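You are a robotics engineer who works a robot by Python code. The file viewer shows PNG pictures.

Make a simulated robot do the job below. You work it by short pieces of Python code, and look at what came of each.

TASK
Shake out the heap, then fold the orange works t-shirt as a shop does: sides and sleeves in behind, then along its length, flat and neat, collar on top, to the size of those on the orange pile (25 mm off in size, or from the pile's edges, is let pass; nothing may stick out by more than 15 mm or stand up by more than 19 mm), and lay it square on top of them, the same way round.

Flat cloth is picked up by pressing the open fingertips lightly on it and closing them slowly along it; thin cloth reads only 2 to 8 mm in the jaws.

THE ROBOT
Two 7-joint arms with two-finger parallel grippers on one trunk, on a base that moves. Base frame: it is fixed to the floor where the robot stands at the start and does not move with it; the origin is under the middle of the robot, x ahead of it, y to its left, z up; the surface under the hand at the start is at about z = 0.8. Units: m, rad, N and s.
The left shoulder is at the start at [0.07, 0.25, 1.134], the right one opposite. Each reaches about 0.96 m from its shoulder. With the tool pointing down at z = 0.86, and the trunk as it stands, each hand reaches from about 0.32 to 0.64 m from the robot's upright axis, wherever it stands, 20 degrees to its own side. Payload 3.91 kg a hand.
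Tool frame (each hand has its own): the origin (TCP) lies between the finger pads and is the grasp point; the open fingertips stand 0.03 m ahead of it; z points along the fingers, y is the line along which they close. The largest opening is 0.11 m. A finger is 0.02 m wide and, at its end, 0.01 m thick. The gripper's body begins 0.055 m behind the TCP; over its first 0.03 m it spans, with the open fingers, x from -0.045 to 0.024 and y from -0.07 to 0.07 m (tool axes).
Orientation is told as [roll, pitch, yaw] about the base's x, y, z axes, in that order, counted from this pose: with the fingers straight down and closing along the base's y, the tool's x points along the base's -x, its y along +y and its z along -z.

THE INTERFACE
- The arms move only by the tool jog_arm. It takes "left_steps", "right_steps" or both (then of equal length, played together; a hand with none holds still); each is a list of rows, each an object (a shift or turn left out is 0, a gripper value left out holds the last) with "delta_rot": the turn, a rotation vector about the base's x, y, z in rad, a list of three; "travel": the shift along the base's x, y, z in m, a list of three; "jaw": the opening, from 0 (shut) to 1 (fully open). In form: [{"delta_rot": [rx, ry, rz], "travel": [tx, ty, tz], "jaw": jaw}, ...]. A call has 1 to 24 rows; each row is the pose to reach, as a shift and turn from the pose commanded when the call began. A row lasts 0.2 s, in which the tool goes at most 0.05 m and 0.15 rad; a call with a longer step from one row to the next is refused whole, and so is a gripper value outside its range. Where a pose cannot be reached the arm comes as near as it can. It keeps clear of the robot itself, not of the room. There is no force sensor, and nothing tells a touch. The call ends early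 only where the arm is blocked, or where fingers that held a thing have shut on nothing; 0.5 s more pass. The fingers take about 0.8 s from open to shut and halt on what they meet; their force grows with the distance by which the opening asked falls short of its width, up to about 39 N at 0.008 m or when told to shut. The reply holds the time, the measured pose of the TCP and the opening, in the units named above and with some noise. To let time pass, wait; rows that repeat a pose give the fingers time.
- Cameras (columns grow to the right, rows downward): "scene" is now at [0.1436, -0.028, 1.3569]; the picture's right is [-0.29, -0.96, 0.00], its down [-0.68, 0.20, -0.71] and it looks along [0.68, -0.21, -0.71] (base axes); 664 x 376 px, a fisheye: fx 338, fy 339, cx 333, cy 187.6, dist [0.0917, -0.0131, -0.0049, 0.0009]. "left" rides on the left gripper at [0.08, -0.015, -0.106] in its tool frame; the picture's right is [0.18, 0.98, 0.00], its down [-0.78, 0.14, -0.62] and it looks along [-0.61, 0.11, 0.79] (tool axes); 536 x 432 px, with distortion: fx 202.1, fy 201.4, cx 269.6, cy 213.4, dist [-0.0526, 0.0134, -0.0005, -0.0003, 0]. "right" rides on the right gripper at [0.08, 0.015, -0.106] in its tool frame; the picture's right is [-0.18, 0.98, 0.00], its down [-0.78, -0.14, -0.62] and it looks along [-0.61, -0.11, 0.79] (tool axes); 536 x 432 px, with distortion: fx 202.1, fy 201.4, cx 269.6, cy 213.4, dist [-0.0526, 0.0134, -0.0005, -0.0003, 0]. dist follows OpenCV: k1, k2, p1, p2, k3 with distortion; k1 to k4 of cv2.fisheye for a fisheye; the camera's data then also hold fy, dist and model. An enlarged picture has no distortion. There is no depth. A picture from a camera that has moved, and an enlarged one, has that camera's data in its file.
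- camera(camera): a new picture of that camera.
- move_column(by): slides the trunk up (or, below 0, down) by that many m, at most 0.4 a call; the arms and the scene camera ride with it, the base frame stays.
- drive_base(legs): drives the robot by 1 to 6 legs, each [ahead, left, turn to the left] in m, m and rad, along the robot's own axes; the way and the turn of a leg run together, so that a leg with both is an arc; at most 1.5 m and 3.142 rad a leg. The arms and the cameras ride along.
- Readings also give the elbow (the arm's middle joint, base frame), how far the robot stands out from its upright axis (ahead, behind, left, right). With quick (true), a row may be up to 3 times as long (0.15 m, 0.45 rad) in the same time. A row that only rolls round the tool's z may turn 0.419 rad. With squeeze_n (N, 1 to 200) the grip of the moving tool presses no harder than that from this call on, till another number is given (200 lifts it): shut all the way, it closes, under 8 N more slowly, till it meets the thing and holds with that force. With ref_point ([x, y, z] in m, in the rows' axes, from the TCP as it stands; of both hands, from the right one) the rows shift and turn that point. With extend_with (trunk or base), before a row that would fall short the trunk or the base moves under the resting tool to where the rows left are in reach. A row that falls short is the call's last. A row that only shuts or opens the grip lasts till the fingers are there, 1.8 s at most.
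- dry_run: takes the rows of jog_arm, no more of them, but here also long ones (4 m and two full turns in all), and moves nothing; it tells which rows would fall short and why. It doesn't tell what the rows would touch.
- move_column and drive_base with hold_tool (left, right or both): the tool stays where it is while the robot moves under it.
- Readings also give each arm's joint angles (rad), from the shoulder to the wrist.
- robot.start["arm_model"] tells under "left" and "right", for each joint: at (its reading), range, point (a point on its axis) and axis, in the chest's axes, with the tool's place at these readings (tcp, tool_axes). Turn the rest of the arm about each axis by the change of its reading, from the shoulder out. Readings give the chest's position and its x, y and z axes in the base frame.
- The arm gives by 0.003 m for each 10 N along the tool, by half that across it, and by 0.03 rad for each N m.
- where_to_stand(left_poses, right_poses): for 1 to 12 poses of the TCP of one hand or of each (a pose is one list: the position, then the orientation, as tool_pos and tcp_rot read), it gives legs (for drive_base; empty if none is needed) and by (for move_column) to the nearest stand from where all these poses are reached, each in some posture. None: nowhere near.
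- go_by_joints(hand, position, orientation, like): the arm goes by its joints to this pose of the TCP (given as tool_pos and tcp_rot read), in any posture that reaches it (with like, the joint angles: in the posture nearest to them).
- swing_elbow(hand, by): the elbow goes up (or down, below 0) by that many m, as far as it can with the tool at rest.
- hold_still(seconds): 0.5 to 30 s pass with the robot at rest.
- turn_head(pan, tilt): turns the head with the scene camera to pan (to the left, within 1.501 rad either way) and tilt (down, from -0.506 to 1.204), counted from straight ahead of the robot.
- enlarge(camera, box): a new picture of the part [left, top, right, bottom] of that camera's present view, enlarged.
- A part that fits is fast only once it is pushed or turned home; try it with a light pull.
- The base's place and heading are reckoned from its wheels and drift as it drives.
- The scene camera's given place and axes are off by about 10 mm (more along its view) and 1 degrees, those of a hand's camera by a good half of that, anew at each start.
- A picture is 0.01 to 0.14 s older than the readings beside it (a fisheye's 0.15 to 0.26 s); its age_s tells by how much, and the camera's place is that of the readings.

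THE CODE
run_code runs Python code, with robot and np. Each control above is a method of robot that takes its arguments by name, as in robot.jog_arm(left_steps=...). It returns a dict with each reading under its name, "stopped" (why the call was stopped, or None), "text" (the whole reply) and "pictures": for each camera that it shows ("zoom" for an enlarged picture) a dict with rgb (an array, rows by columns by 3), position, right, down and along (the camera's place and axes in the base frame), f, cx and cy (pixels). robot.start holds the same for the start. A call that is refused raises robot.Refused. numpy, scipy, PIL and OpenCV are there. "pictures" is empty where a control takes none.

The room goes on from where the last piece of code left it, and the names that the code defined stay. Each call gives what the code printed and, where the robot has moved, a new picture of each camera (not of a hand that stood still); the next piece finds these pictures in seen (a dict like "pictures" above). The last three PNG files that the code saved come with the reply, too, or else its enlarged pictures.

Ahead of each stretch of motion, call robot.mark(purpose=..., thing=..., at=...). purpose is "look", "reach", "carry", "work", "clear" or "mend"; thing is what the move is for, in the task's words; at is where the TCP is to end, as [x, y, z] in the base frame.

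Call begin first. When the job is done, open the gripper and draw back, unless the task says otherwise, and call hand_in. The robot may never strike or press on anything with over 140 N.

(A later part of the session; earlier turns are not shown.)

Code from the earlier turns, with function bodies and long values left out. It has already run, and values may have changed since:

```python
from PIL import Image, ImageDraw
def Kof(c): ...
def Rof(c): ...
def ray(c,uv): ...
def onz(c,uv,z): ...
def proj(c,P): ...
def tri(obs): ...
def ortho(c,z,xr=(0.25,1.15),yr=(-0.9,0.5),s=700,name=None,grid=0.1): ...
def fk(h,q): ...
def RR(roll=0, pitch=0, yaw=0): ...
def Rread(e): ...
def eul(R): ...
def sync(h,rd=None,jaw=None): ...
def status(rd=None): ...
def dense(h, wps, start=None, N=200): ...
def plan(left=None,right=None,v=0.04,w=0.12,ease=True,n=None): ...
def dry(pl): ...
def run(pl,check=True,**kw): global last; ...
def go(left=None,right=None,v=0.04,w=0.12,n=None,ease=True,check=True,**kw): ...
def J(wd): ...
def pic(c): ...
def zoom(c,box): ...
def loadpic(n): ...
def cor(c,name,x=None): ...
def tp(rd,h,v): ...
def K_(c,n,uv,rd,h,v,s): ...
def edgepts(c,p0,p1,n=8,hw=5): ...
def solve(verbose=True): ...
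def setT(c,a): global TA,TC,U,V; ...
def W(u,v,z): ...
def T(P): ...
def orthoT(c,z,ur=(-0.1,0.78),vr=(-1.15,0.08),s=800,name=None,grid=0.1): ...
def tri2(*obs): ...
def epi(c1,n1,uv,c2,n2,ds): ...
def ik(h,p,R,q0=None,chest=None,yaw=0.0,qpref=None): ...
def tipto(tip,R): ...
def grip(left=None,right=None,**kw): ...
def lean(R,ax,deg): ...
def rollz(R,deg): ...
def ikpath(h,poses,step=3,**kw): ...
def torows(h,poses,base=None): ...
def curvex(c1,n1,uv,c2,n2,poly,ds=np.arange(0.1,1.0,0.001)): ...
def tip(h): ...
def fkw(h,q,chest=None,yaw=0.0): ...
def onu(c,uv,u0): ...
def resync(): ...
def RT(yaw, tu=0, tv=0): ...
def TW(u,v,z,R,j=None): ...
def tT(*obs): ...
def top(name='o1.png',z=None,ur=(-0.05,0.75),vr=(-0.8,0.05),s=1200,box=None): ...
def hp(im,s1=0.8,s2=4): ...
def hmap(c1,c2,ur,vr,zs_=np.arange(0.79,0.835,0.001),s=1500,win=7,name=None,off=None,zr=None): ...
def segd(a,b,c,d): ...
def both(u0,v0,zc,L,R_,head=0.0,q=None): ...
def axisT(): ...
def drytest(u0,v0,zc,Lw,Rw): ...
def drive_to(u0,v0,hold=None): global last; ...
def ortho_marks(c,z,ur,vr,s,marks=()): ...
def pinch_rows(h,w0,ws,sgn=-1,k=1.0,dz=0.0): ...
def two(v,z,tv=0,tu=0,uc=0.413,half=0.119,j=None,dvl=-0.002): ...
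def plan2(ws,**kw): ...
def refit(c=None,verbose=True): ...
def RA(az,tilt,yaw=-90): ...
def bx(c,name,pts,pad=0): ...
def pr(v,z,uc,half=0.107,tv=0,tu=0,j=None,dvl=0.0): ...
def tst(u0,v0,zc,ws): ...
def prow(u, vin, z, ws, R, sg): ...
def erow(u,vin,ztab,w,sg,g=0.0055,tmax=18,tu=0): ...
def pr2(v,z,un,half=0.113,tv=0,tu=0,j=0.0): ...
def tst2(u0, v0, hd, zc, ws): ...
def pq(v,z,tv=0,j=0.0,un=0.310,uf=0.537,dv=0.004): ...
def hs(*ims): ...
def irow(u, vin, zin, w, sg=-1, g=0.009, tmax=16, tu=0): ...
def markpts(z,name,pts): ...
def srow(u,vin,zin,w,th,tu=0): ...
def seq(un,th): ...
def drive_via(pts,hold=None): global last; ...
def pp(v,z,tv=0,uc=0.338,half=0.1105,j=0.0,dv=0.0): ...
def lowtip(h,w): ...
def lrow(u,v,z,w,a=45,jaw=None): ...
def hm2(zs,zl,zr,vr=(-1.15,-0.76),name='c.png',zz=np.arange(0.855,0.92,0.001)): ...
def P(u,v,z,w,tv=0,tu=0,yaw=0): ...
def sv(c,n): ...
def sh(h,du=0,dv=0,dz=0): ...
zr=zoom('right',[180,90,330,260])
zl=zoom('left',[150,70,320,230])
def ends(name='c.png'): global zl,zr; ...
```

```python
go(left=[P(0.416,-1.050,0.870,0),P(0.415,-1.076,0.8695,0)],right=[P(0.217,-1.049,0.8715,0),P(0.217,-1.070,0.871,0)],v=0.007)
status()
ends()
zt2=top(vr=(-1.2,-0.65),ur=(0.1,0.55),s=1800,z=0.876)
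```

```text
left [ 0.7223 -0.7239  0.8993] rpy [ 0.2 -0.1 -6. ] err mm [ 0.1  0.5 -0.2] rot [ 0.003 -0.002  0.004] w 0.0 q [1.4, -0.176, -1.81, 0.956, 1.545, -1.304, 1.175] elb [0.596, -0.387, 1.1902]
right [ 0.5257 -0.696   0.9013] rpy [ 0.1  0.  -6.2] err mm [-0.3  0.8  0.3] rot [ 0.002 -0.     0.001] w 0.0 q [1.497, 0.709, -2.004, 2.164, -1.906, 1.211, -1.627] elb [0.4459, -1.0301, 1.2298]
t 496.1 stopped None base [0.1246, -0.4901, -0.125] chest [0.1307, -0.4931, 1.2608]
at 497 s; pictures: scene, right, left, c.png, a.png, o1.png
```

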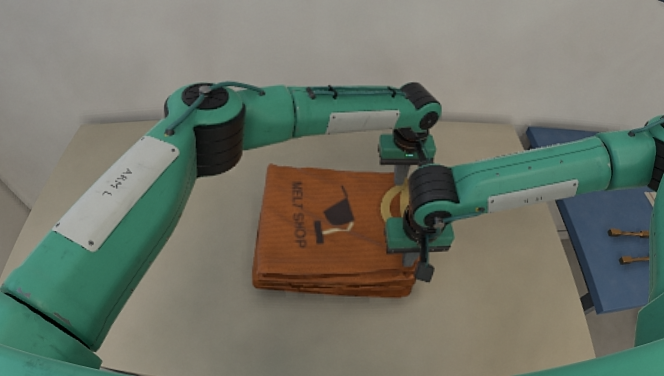

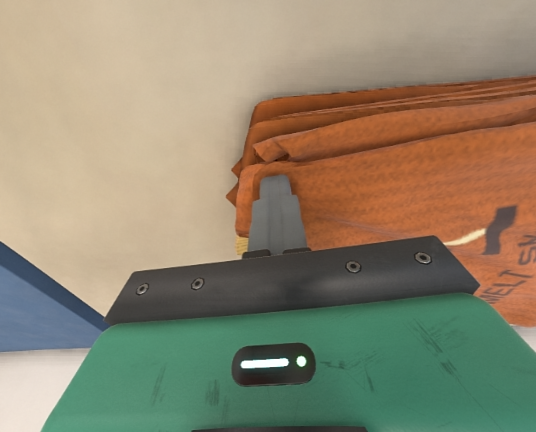

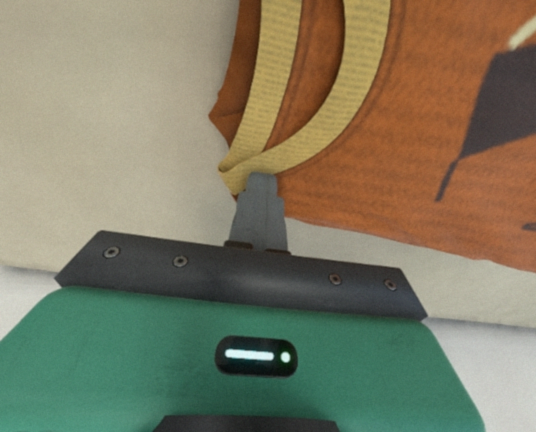

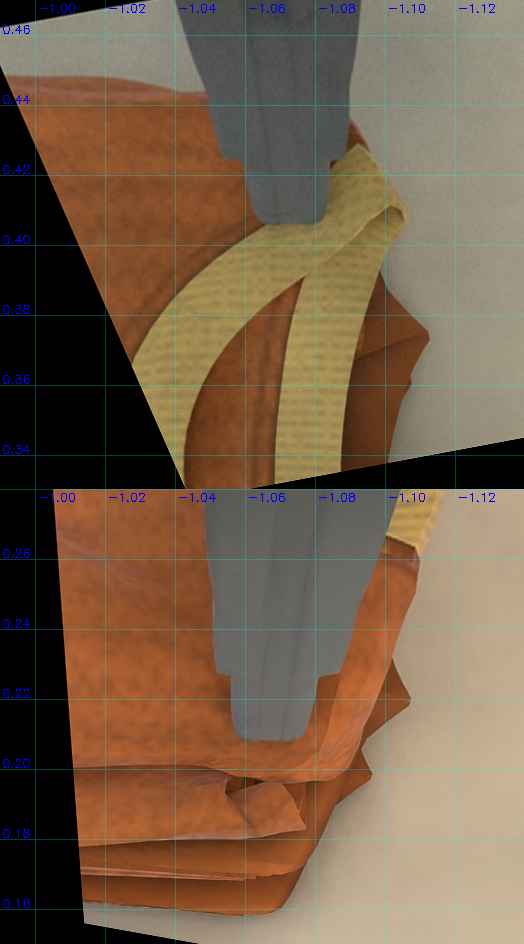

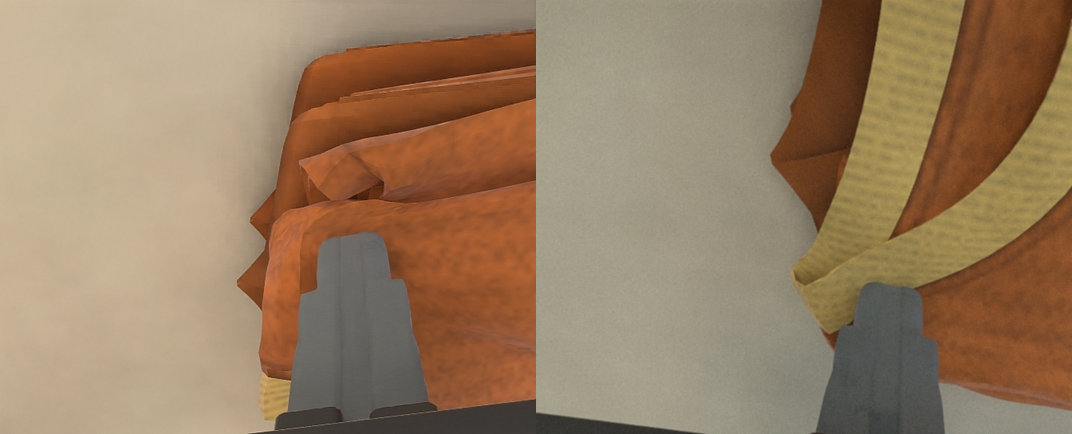

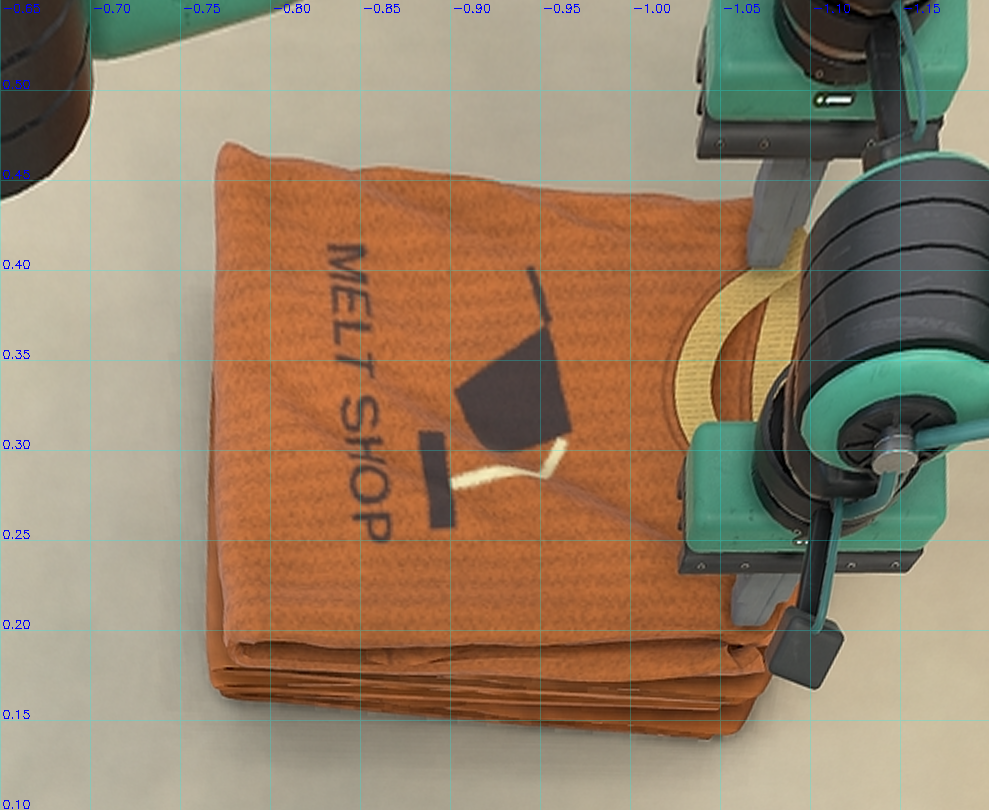

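```python
robot.mark(purpose="reach",thing="fold of the orange works t-shirt, to pat it flat",at=[float(x) for x in W(0.225,-0.79,0.97)])
go(left=[P(0.415,-1.077,0.90,0),P(0.42,-1.03,0.94,0),P(0.435,-0.80,0.945,0)],right=[P(0.217,-1.071,0.90,0),P(0.218,-1.03,0.94,0),P(0.222,-0.80,0.945,0)],v=0.04)
status()
zt2=top(vr=(-1.2,-0.65),ur=(0.1,0.55),s=1800,z=0.876)
```

```text
left [ 0.7726 -0.45    0.9748] rpy [ 0.  0. -6.] err mm [ 0.4  2.2 -0.2] rot [0.    0.    0.004] w 0.0 q [1.573, 0.482, -1.815, 1.527, 1.578, -1.326, 1.061] elb [0.607, -0.128, 1.257]
right [ 0.5604 -0.4277  0.9747] rpy [ 0.   0.1 -6.3] err mm [-0.   1.3 -0.3] rot [ 0.     0.001 -0.001] w 0.0 q [1.548, 0.033, -1.794, 1.791, -1.646, 1.356, -1.386] elb [0.5629, -0.7899, 1.247]
t 500.1 stopped None base [0.1246, -0.4901, -0.125] chest [0.1315, -0.4901, 1.2605]
at 500 s; pictures: scene, right, left, o1.png
```

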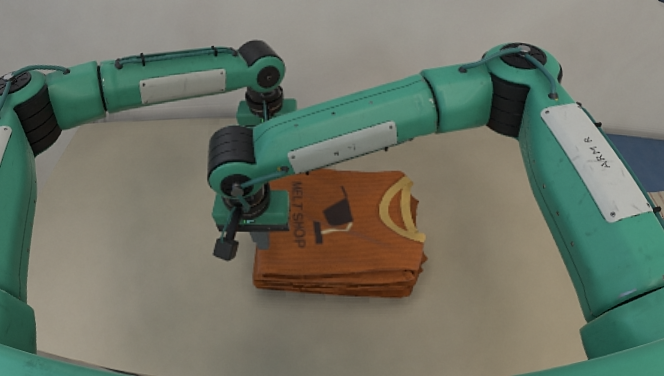

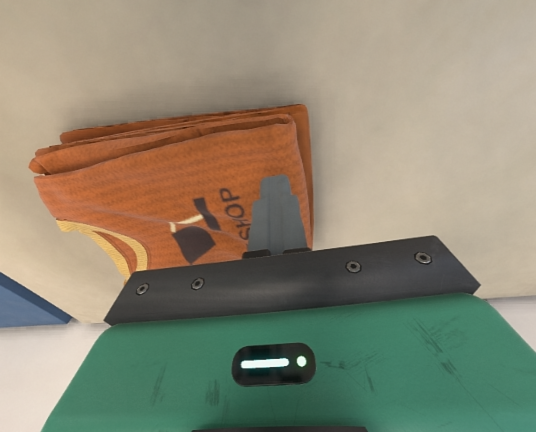

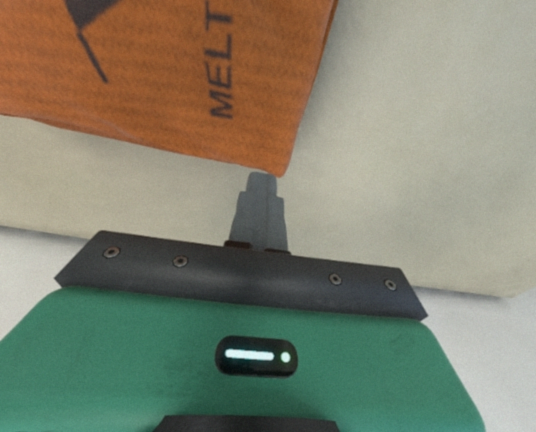

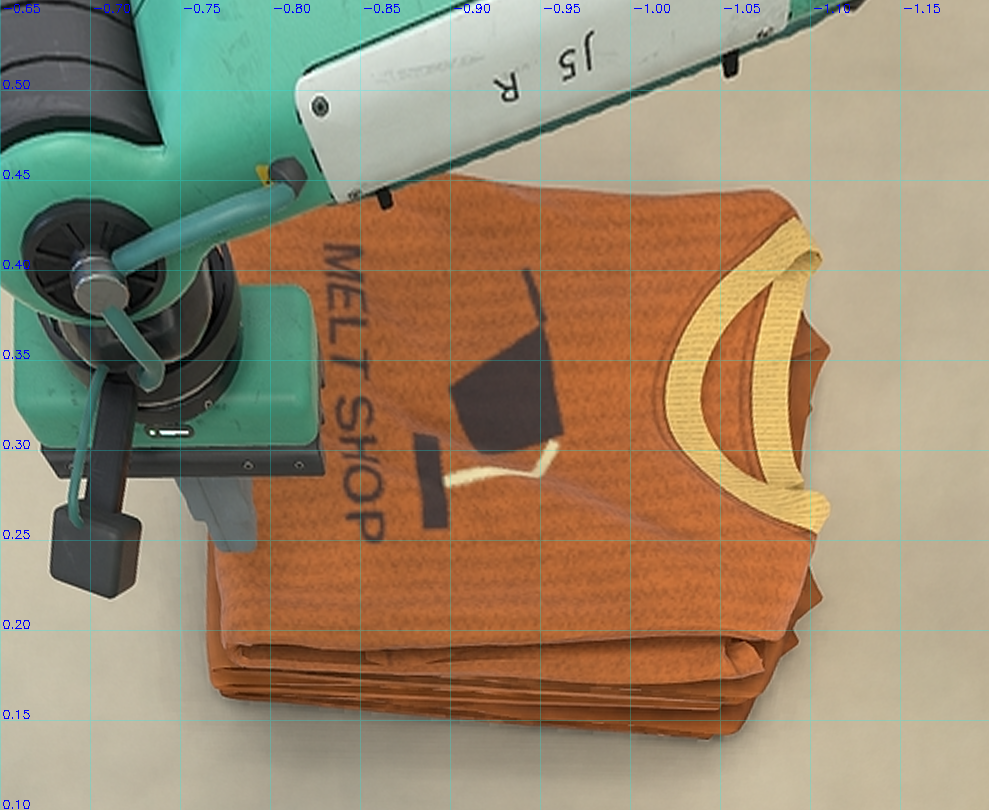

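```python
cl=pic('left');cr=pic('right')
bl=bx(cl,'left',[(0.30,-0.75,0.88),(0.48,-0.75,0.88),(0.30,-1.0,0.88),(0.48,-1.0,0.88)]); br=bx(cr,'right',[(0.16,-0.75,0.88),(0.34,-0.75,0.88),(0.16,-1.12,0.88),(0.34,-1.12,0.88)])
print(bl,br)
zl=zoom('left',[0,0,340,200]); zr=zoom('right',[20,90,330,290])
r_=hm2(zt2,zl,zr,vr=(-1.13,-0.75),zz=np.arange(0.855,0.925,0.001))
Image.fromarray(np.hstack([zr['rgb'],zl['rgb']])).save('a.png')
```

```text
[66.88503790217115, -32.462529840610955, 202369.6, 201613.4] [-44.68868461009481, 73.7283021335189, 323.44746715809754, 262.8167017856962]
off 0.003 parallax [-0.6  -0.68] meanQ 0.31600735
off -0.002 parallax [ 0.03 -0.77] meanQ 0.583104
at 500 s; pictures: c2.png, c.png, a.png
```

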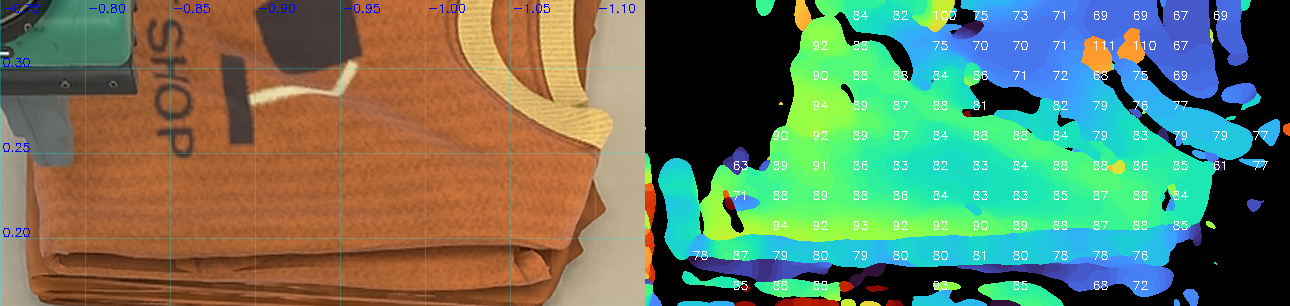

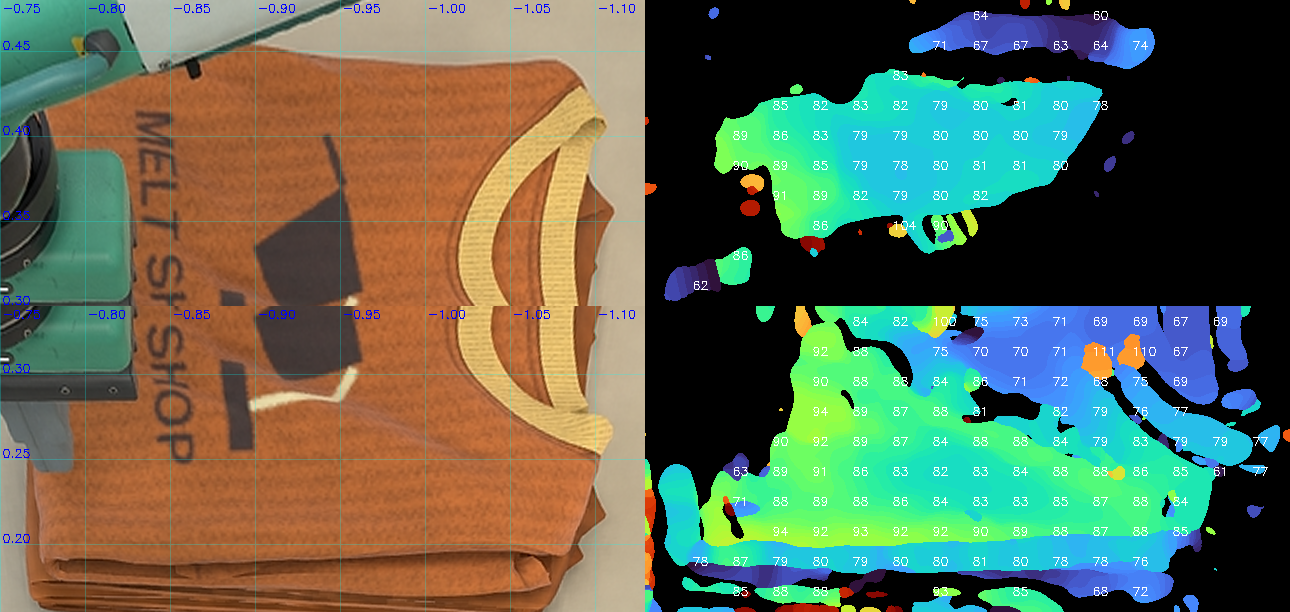

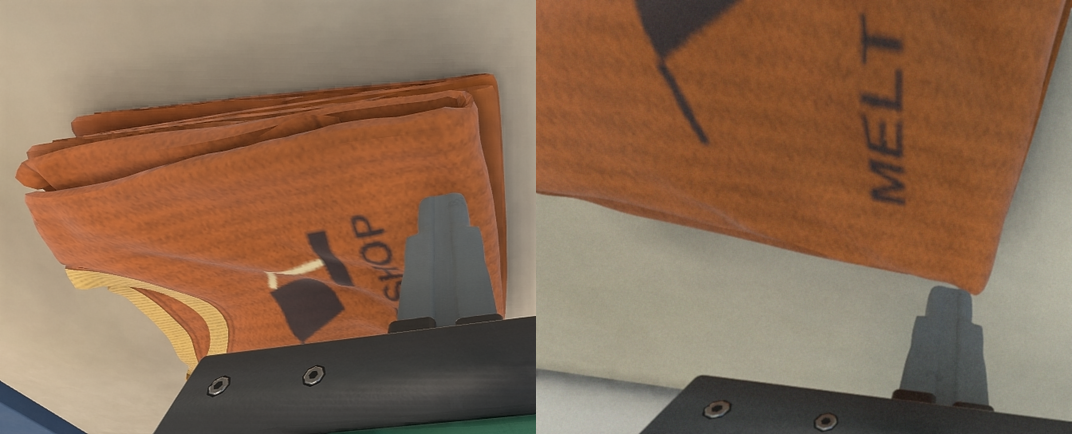

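```python
csn=cor(zt2,'scene'); Ps=T(csn['position'])[0]; print('scene cam',Ps)
czl=cor(zl,'left')
for z in np.arange(0.86,0.925,0.008):
    q=Ps+(np.array([0.471,-0.777,0.876])-Ps)*((z-Ps[2])/(0.876-Ps[2]))
    print(round(z,3),np.round(q,3),np.round(proj(czl,[W(*q)])[0]))
z4=zoom('left',[200,80,330,200]); sv(z4,'a.png')
```

```text
scene cam [-0.06146351 -0.90910323  1.47695133]
0.86 [ 0.485 -0.773  0.86 ] [433. 309.]
0.868 [ 0.478 -0.775  0.868] [432. 307.]
0.876 [ 0.471 -0.777  0.876] [432. 304.]
0.884 [ 0.464 -0.779  0.884] [432. 300.]
0.892 [ 0.457 -0.781  0.892] [432. 297.]
0.9 [ 0.45  -0.782  0.9  ] [431. 293.]
0.908 [ 0.443 -0.784  0.908] [431. 288.]
0.916 [ 0.436 -0.786  0.916] [430. 283.]
0.924 [ 0.428 -0.788  0.924] [430. 277.]
at 500 s; pictures: a.png
```

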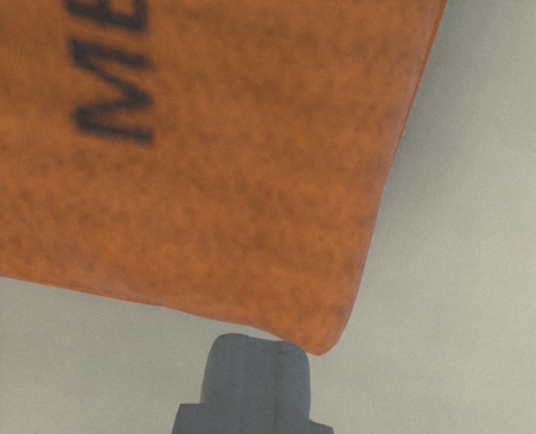

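```python
robot.mark(purpose="work",thing="fold of the orange works t-shirt: smooth it flat",at=[float(x) for x in W(0.212,-0.79,0.90)])
go(left=[P(0.438,-0.815,0.905,0)],right=[P(0.215,-0.815,0.905,0)],v=0.025)
go(left=[P(0.438,-0.815,0.874,0),P(0.439,-0.808,0.871,0),P(0.440,-0.792,0.870,0)],right=[P(0.215,-0.815,0.874,0),P(0.215,-0.808,0.8715,0),P(0.215,-0.790,0.871,0)],v=0.009)
status()
zt3=top(vr=(-1.2,-0.65),ur=(0.1,0.55),s=1800,z=0.876)
zl=zoom('left',[100,0,340,220]); zr=zoom('right',[20,80,330,290])
Image.fromarray(np.hstack([zr['rgb'],zl['rgb']])).save('a.png')
```

```text
left [ 0.7778 -0.4445  0.8994] rpy [ 0.  -0.1 -6.1] err mm [-0.2  0.3 -0.6] rot [-0.    -0.002  0.003] w 0.0 q [1.463, 0.457, -1.854, 1.445, 1.506, -1.23, 1.03] elb [0.607, -0.1368, 1.217]
right [ 0.5542 -0.4176  0.9007] rpy [-0.2  0.2 -6.2] err mm [-0.4  0.7 -0.3] rot [-0.004  0.004  0.001] w 0.0 q [1.436, -0.014, -1.888, 1.714, -1.758, 1.283, -1.379] elb [0.5601, -0.7709, 1.202]
t 503.6 stopped None base [0.1246, -0.4902, -0.125] chest [0.1314, -0.4901, 1.2615]
at 504 s; pictures: scene, right, left, o1.png, a.png
```

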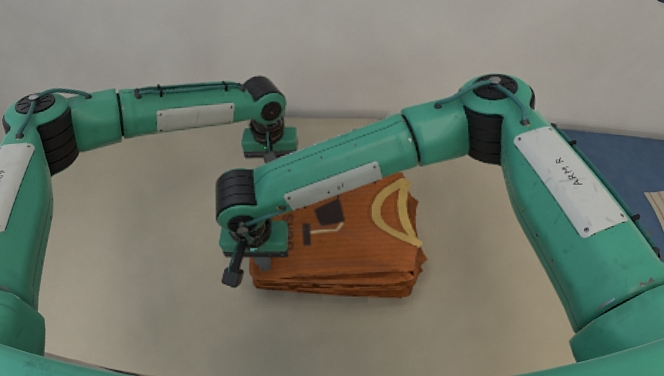

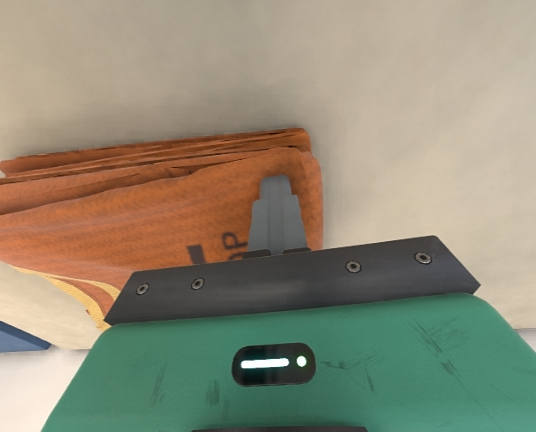

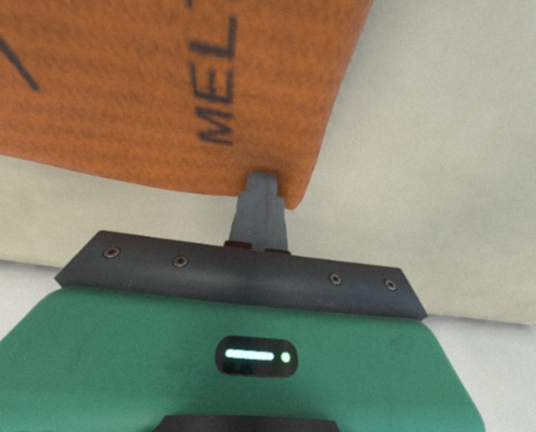

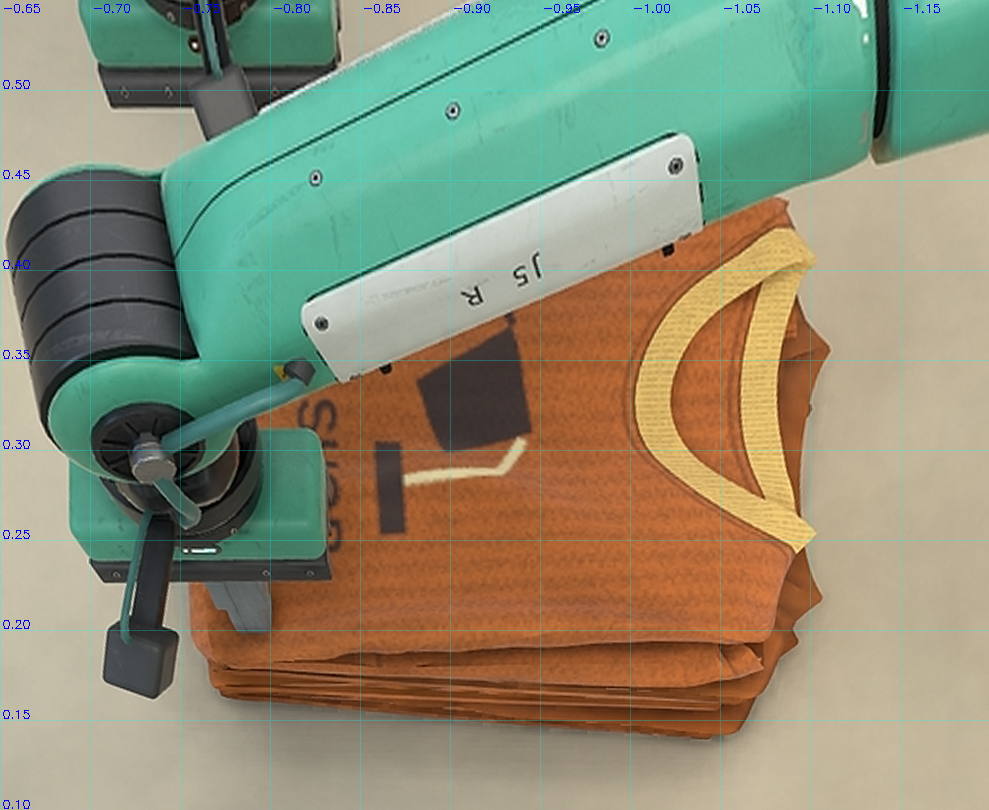

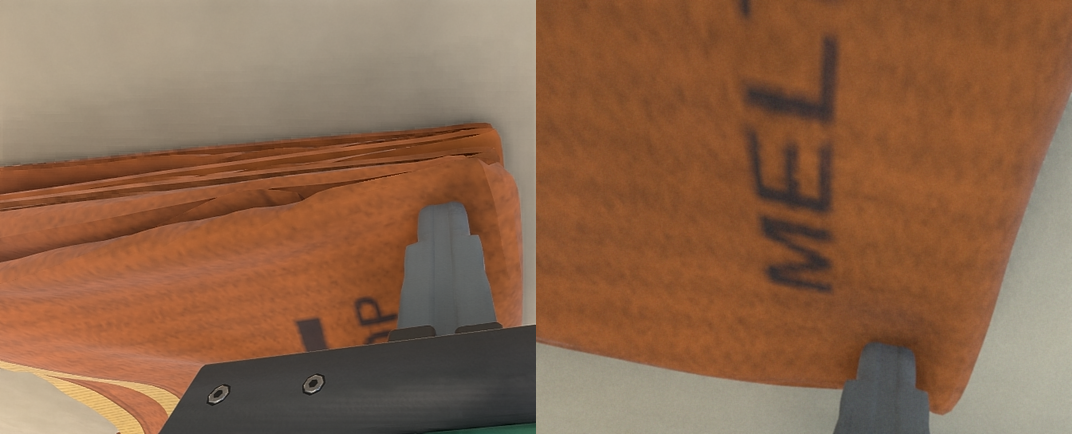

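```python
robot.mark(purpose="clear",thing="orange works t-shirt",at=[float(x) for x in W(0.20,-0.97,1.03)])
go(left=[P(0.440,-0.792,0.90,0),P(0.44,-0.79,0.94,0),P(0.45,-0.86,1.0,0)],right=[P(0.215,-0.790,0.90,0),P(0.213,-0.80,0.94,0),P(0.16,-1.0,1.0,0)],v=0.04)
status()
zt3=top(vr=(-1.2,-0.65),ur=(0.1,0.55),s=1800,z=0.876)
```

```text
left [ 0.7808 -0.5134  1.0296] rpy [ 0.1 -0.1 -6. ] err mm [ 0.3  0.1 -0.4] rot [ 0.002 -0.002  0.004] w 0.0 q [1.635, 0.346, -1.766, 1.422, 1.653, -1.407, 1.082] elb [0.6199, -0.182, 1.2809]
right [ 0.4766 -0.6213  1.0295] rpy [ 0.   0.1 -6.3] err mm [-0.4 -0.3 -0.5] rot [ 0.     0.001 -0.001] w 0.0 q [1.67, 0.56, -1.799, 2.351, -1.637, 1.388, -1.367] elb [0.486, -0.9841, 1.29]
t 506.9 stopped None base [0.1246, -0.4901, -0.125] chest [0.1312, -0.4915, 1.2598]
at 507 s; pictures: scene, right, left, o1.png
```

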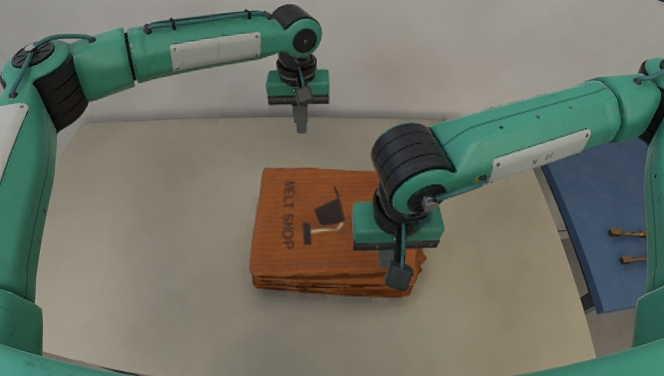

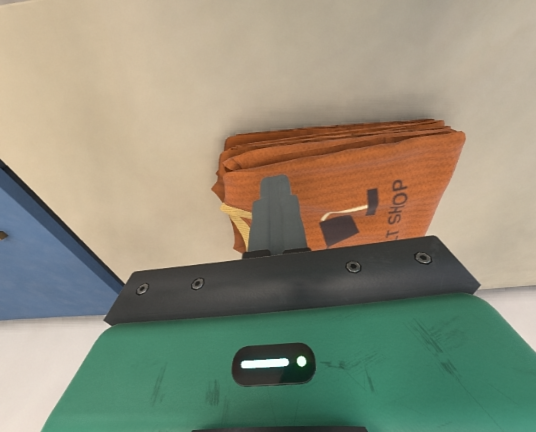

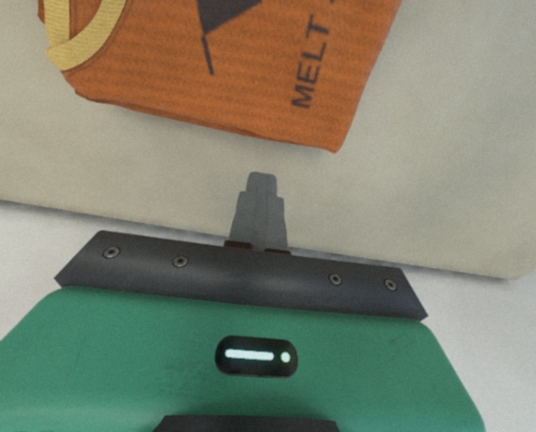

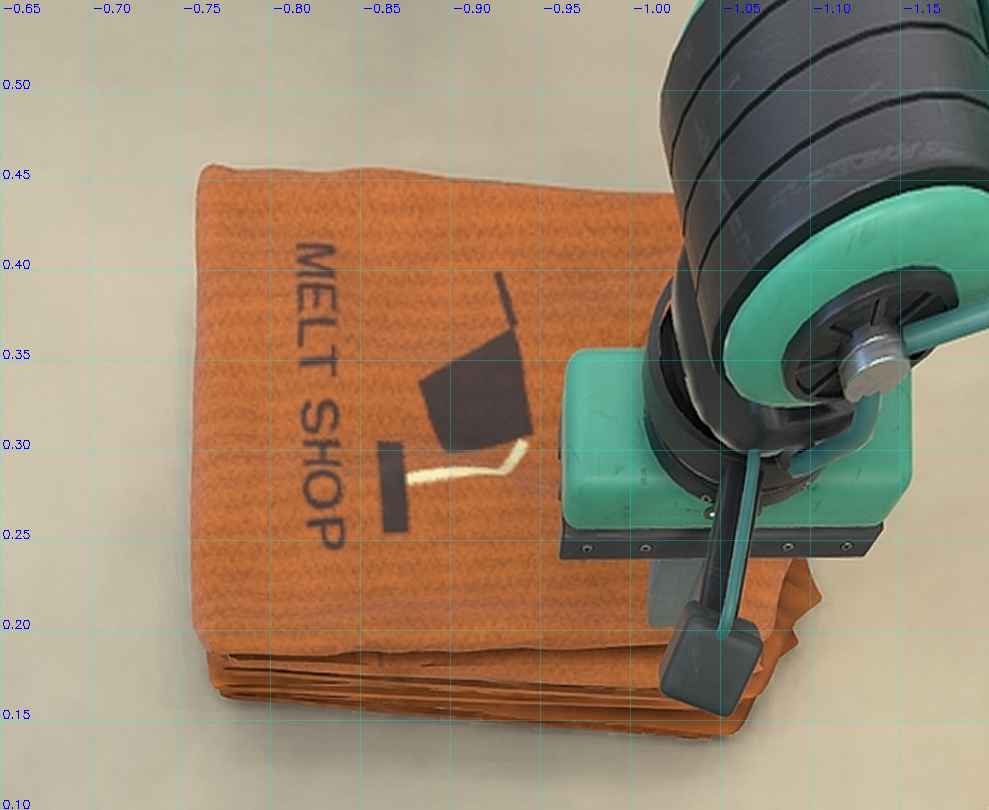

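```python
zl=zoom('left',[30,0,410,170]); zr=zoom('right',[200,100,480,260])
r_=hm2(zt3,zl,zr,vr=(-1.13,-0.74),zz=np.arange(0.86,0.915,0.001))
Image.fromarray(np.hstack([zr['rgb'],zl['rgb']])).save('a.png')
orthoT(cor(zl,'left'),0.876,(0.3,0.52),(-1.15,-0.70),2200,'c1.png',0.05)
orthoT(cor(zr,'right'),0.876,(0.13,0.35),(-1.15,-0.70),2200,'c2.png',0.05)
Image.fromarray(np.vstack([np.array(Image.open('c1.png')),np.array(Image.open('c2.png'))])).save('b.png')
Image.open('c.png').save('c.png');Image.open('a.png').save('a.png')
```

```text
off 0.002 parallax [-0.7  -0.24] meanQ 0.4323364
off 0.003 parallax [0.16 0.26] meanQ 0.48852584
at 507 s; pictures: b.png, c.png, a.png
```

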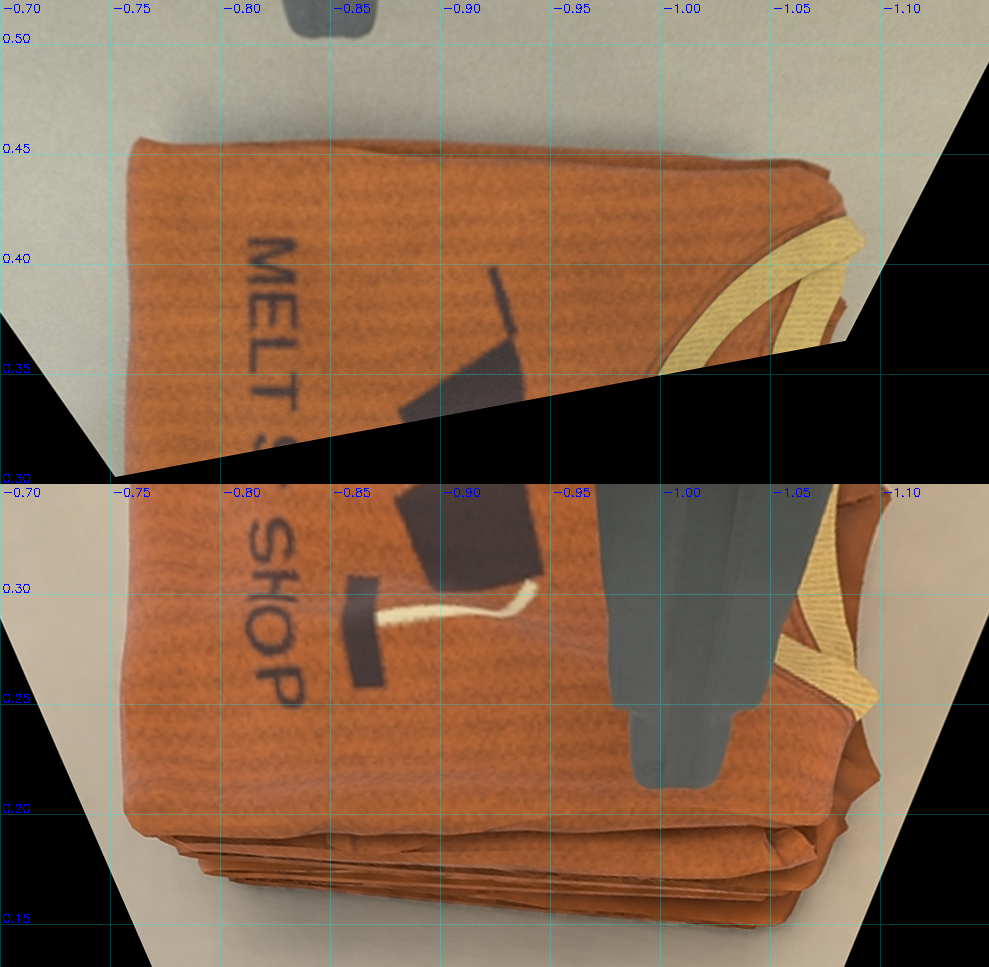

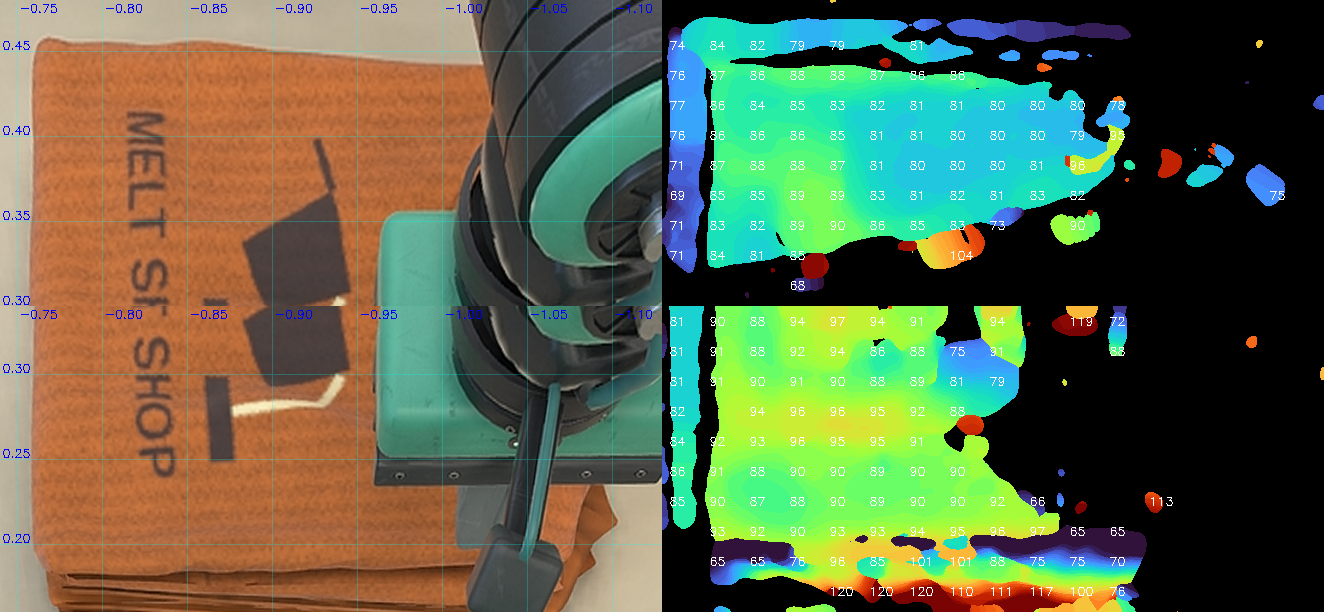

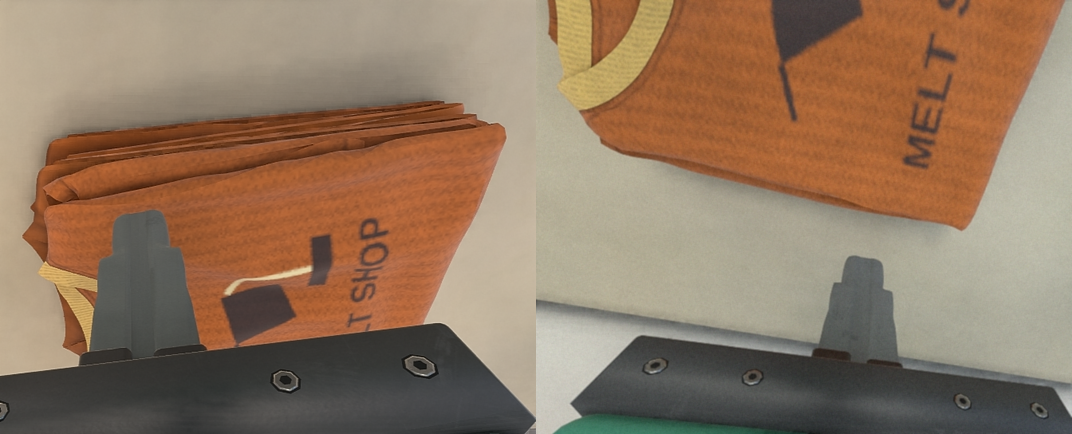

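```python
robot.mark(purpose="work",thing="orange works t-shirt: smooth the chest out to the edges",at=[float(x) for x in W(0.208,-1.005,0.90)])
go(left=[P(0.425,-0.98,0.945,0),P(0.418,-1.005,0.895,0)],right=[P(0.21,-1.004,0.94,0),P(0.222,-1.005,0.898,0)],v=0.035)
go(left=[P(0.418,-1.005,0.871,0),P(0.420,-1.005,0.8695,0),P(0.425,-1.005,0.8695,0)],right=[P(0.222,-1.005,0.874,0),P(0.219,-1.005,0.871,0),P(0.208,-1.005,0.8705,0)],v=0.008)
status()
zr=zoom('right',[170,80,420,260]); zl=zoom('left',[130,60,400,260])
orthoT(cor(zl,'left'),0.872,(0.35,0.48),(-1.13,-0.88),3200,'c1.png',0.02)
orthoT(cor(zr,'right'),0.872,(0.15,0.28),(-1.13,-0.88),3200,'c2.png',0.02)
Image.fromarray(np.vstack([np.array(Image.open('c1.png')),np.array(Image.open('c2.png'))])).save('b.png')
Image.fromarray(np.hstack([zr['rgb'],zl['rgb']])).save('a.png')
zt4=top(vr=(-1.2,-0.65),ur=(0.1,0.55),s=1800,z=0.876)
```

```text
left [ 0.7402 -0.6541  0.8991] rpy [ 0.1 -0.1 -6. ] err mm [ 0.3  0.8 -0.4] rot [ 0.002 -0.002  0.004] w 0.0 q [1.433, -0.003, -1.834, 1.136, 1.548, -1.274, 1.18] elb [0.6159, -0.32, 1.2001]
right [ 0.5251 -0.6304  0.9006] rpy [ 0.   0.  -6.2] err mm [0.9 0.8 0.1] rot [0.    0.    0.001] w 0.0 q [1.47, 0.536, -1.965, 2.124, -1.899, 1.246, -1.494] elb [0.49, -0.9771, 1.2169]
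t 511.4 stopped None base [0.1246, -0.4901, -0.125] chest [0.1309, -0.4923, 1.2601]
at 512 s; pictures: scene, right, left, b.png, a.png, o1.png
```

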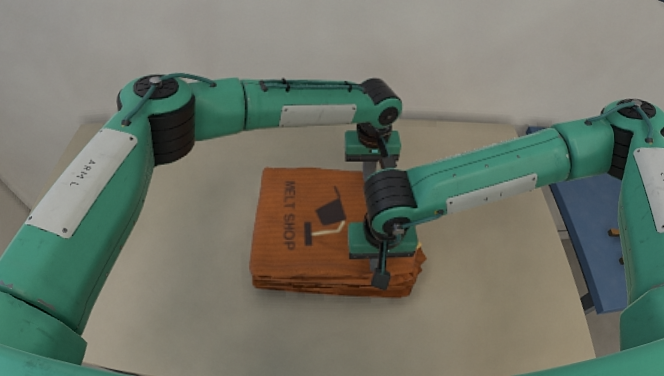

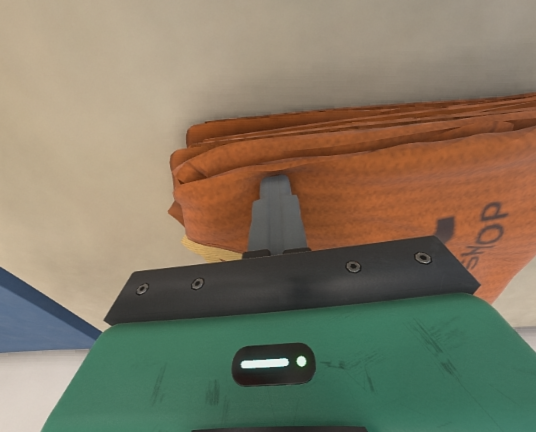

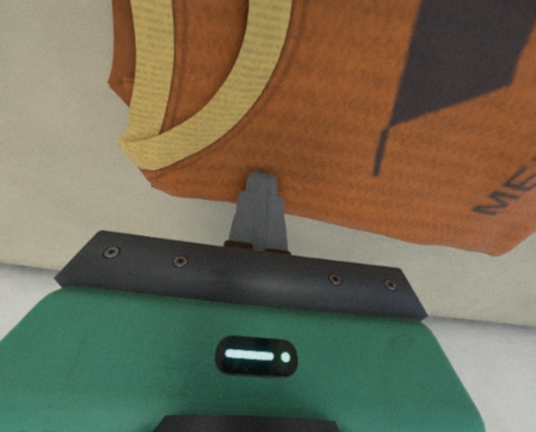

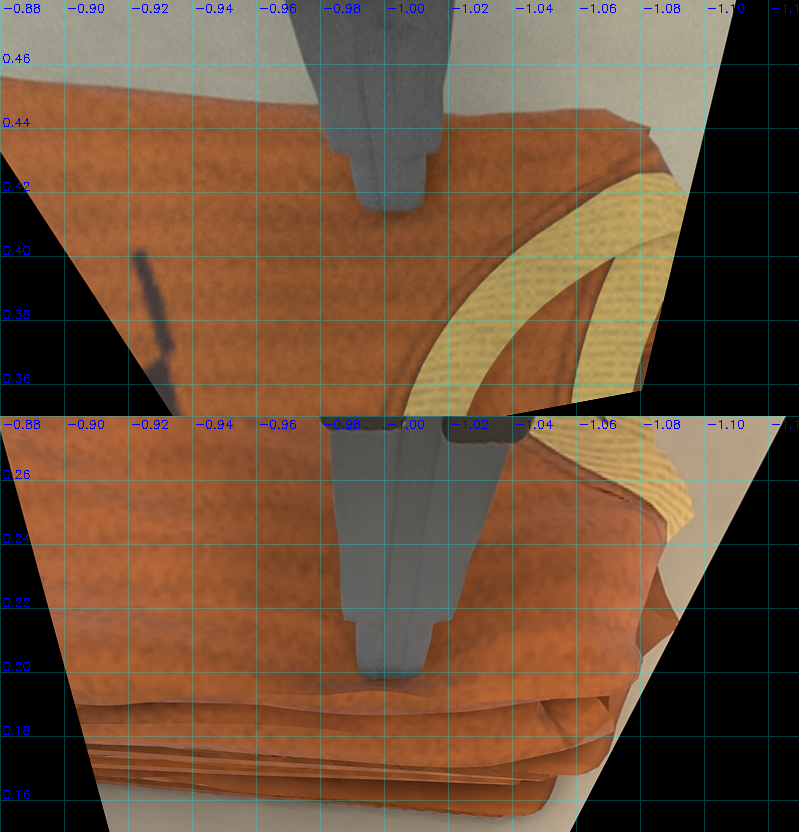

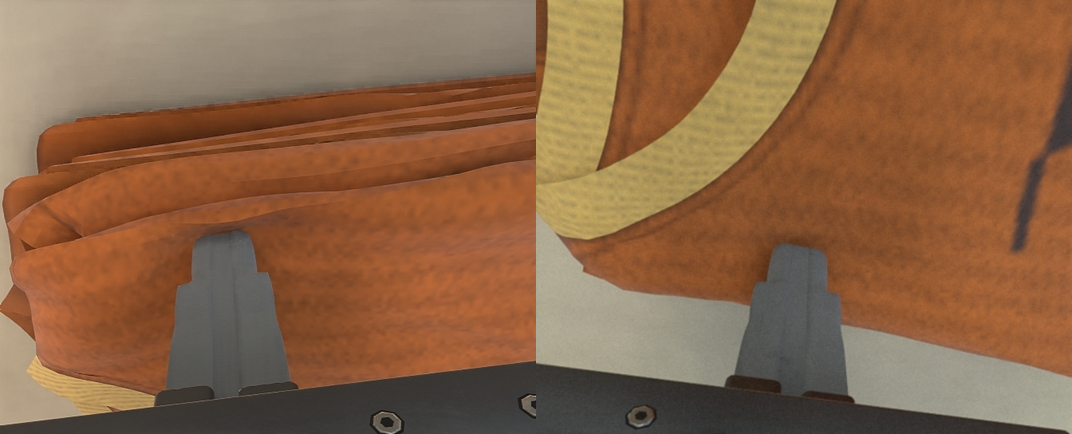

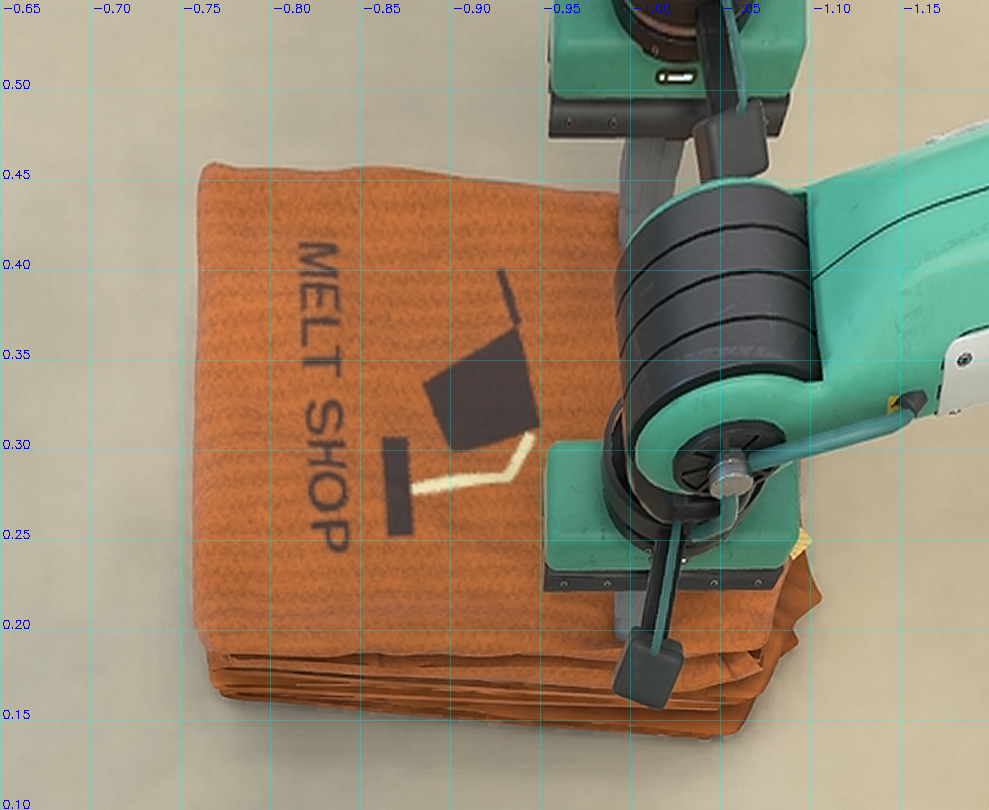

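```python
go(left=[P(0.428,-1.005,0.8695,0),P(0.428,-1.005,0.885,0)],right=[P(0.201,-1.005,0.8705,0),P(0.200,-1.005,0.886,0)],v=0.008)
robot.mark(purpose="clear",thing="orange works t-shirt on the pile",at=[float(x) for x in W(0.19,-1.22,1.05)])
Lw=[P(0.428,-1.0,0.93,0.01),P(0.40,-0.90,1.0,0.05),P(0.33,-0.70,1.03,0.10)]
Rw=[P(0.200,-1.008,0.93,0.01),P(0.19,-1.10,1.0,0.05),P(0.19,-1.22,1.03,0.10)]
print(dry(plan(Lw,Rw,0.04,0.12,True,None))[:300])
go(left=Lw,right=Rw,v=0.04)
status()
zt5=top(vr=(-1.2,-0.65),ur=(0.1,0.55),s=1800,z=0.876)
```

```text
every row is in reach
left [ 0.6786 -0.3414  1.0592] rpy [-0.1 -0.2 -6.1] err mm [-0.1 -0.1 -0.8] rot [-0.002 -0.003  0.002] w 0.0998 q [1.723, 0.848, -1.785, 1.977, 1.618, -1.435, 1.131] elb [0.535, -0.0003, 1.2991]
right [ 0.4835 -0.8421  1.0601] rpy [-0.2 -0.1 -6. ] err mm [0.6 0.9 0.1] rot [-0.003 -0.002  0.004] w 0.0998 q [1.792, 1.255, -1.848, 2.37, -1.576, 1.477, -2.053] elb [0.2582, -1.1361, 1.287]
t 516.3 stopped None base [0.1246, -0.4901, -0.125] chest [0.13, -0.4917, 1.2604]
at 516 s; pictures: scene, right, left, o1.png
```

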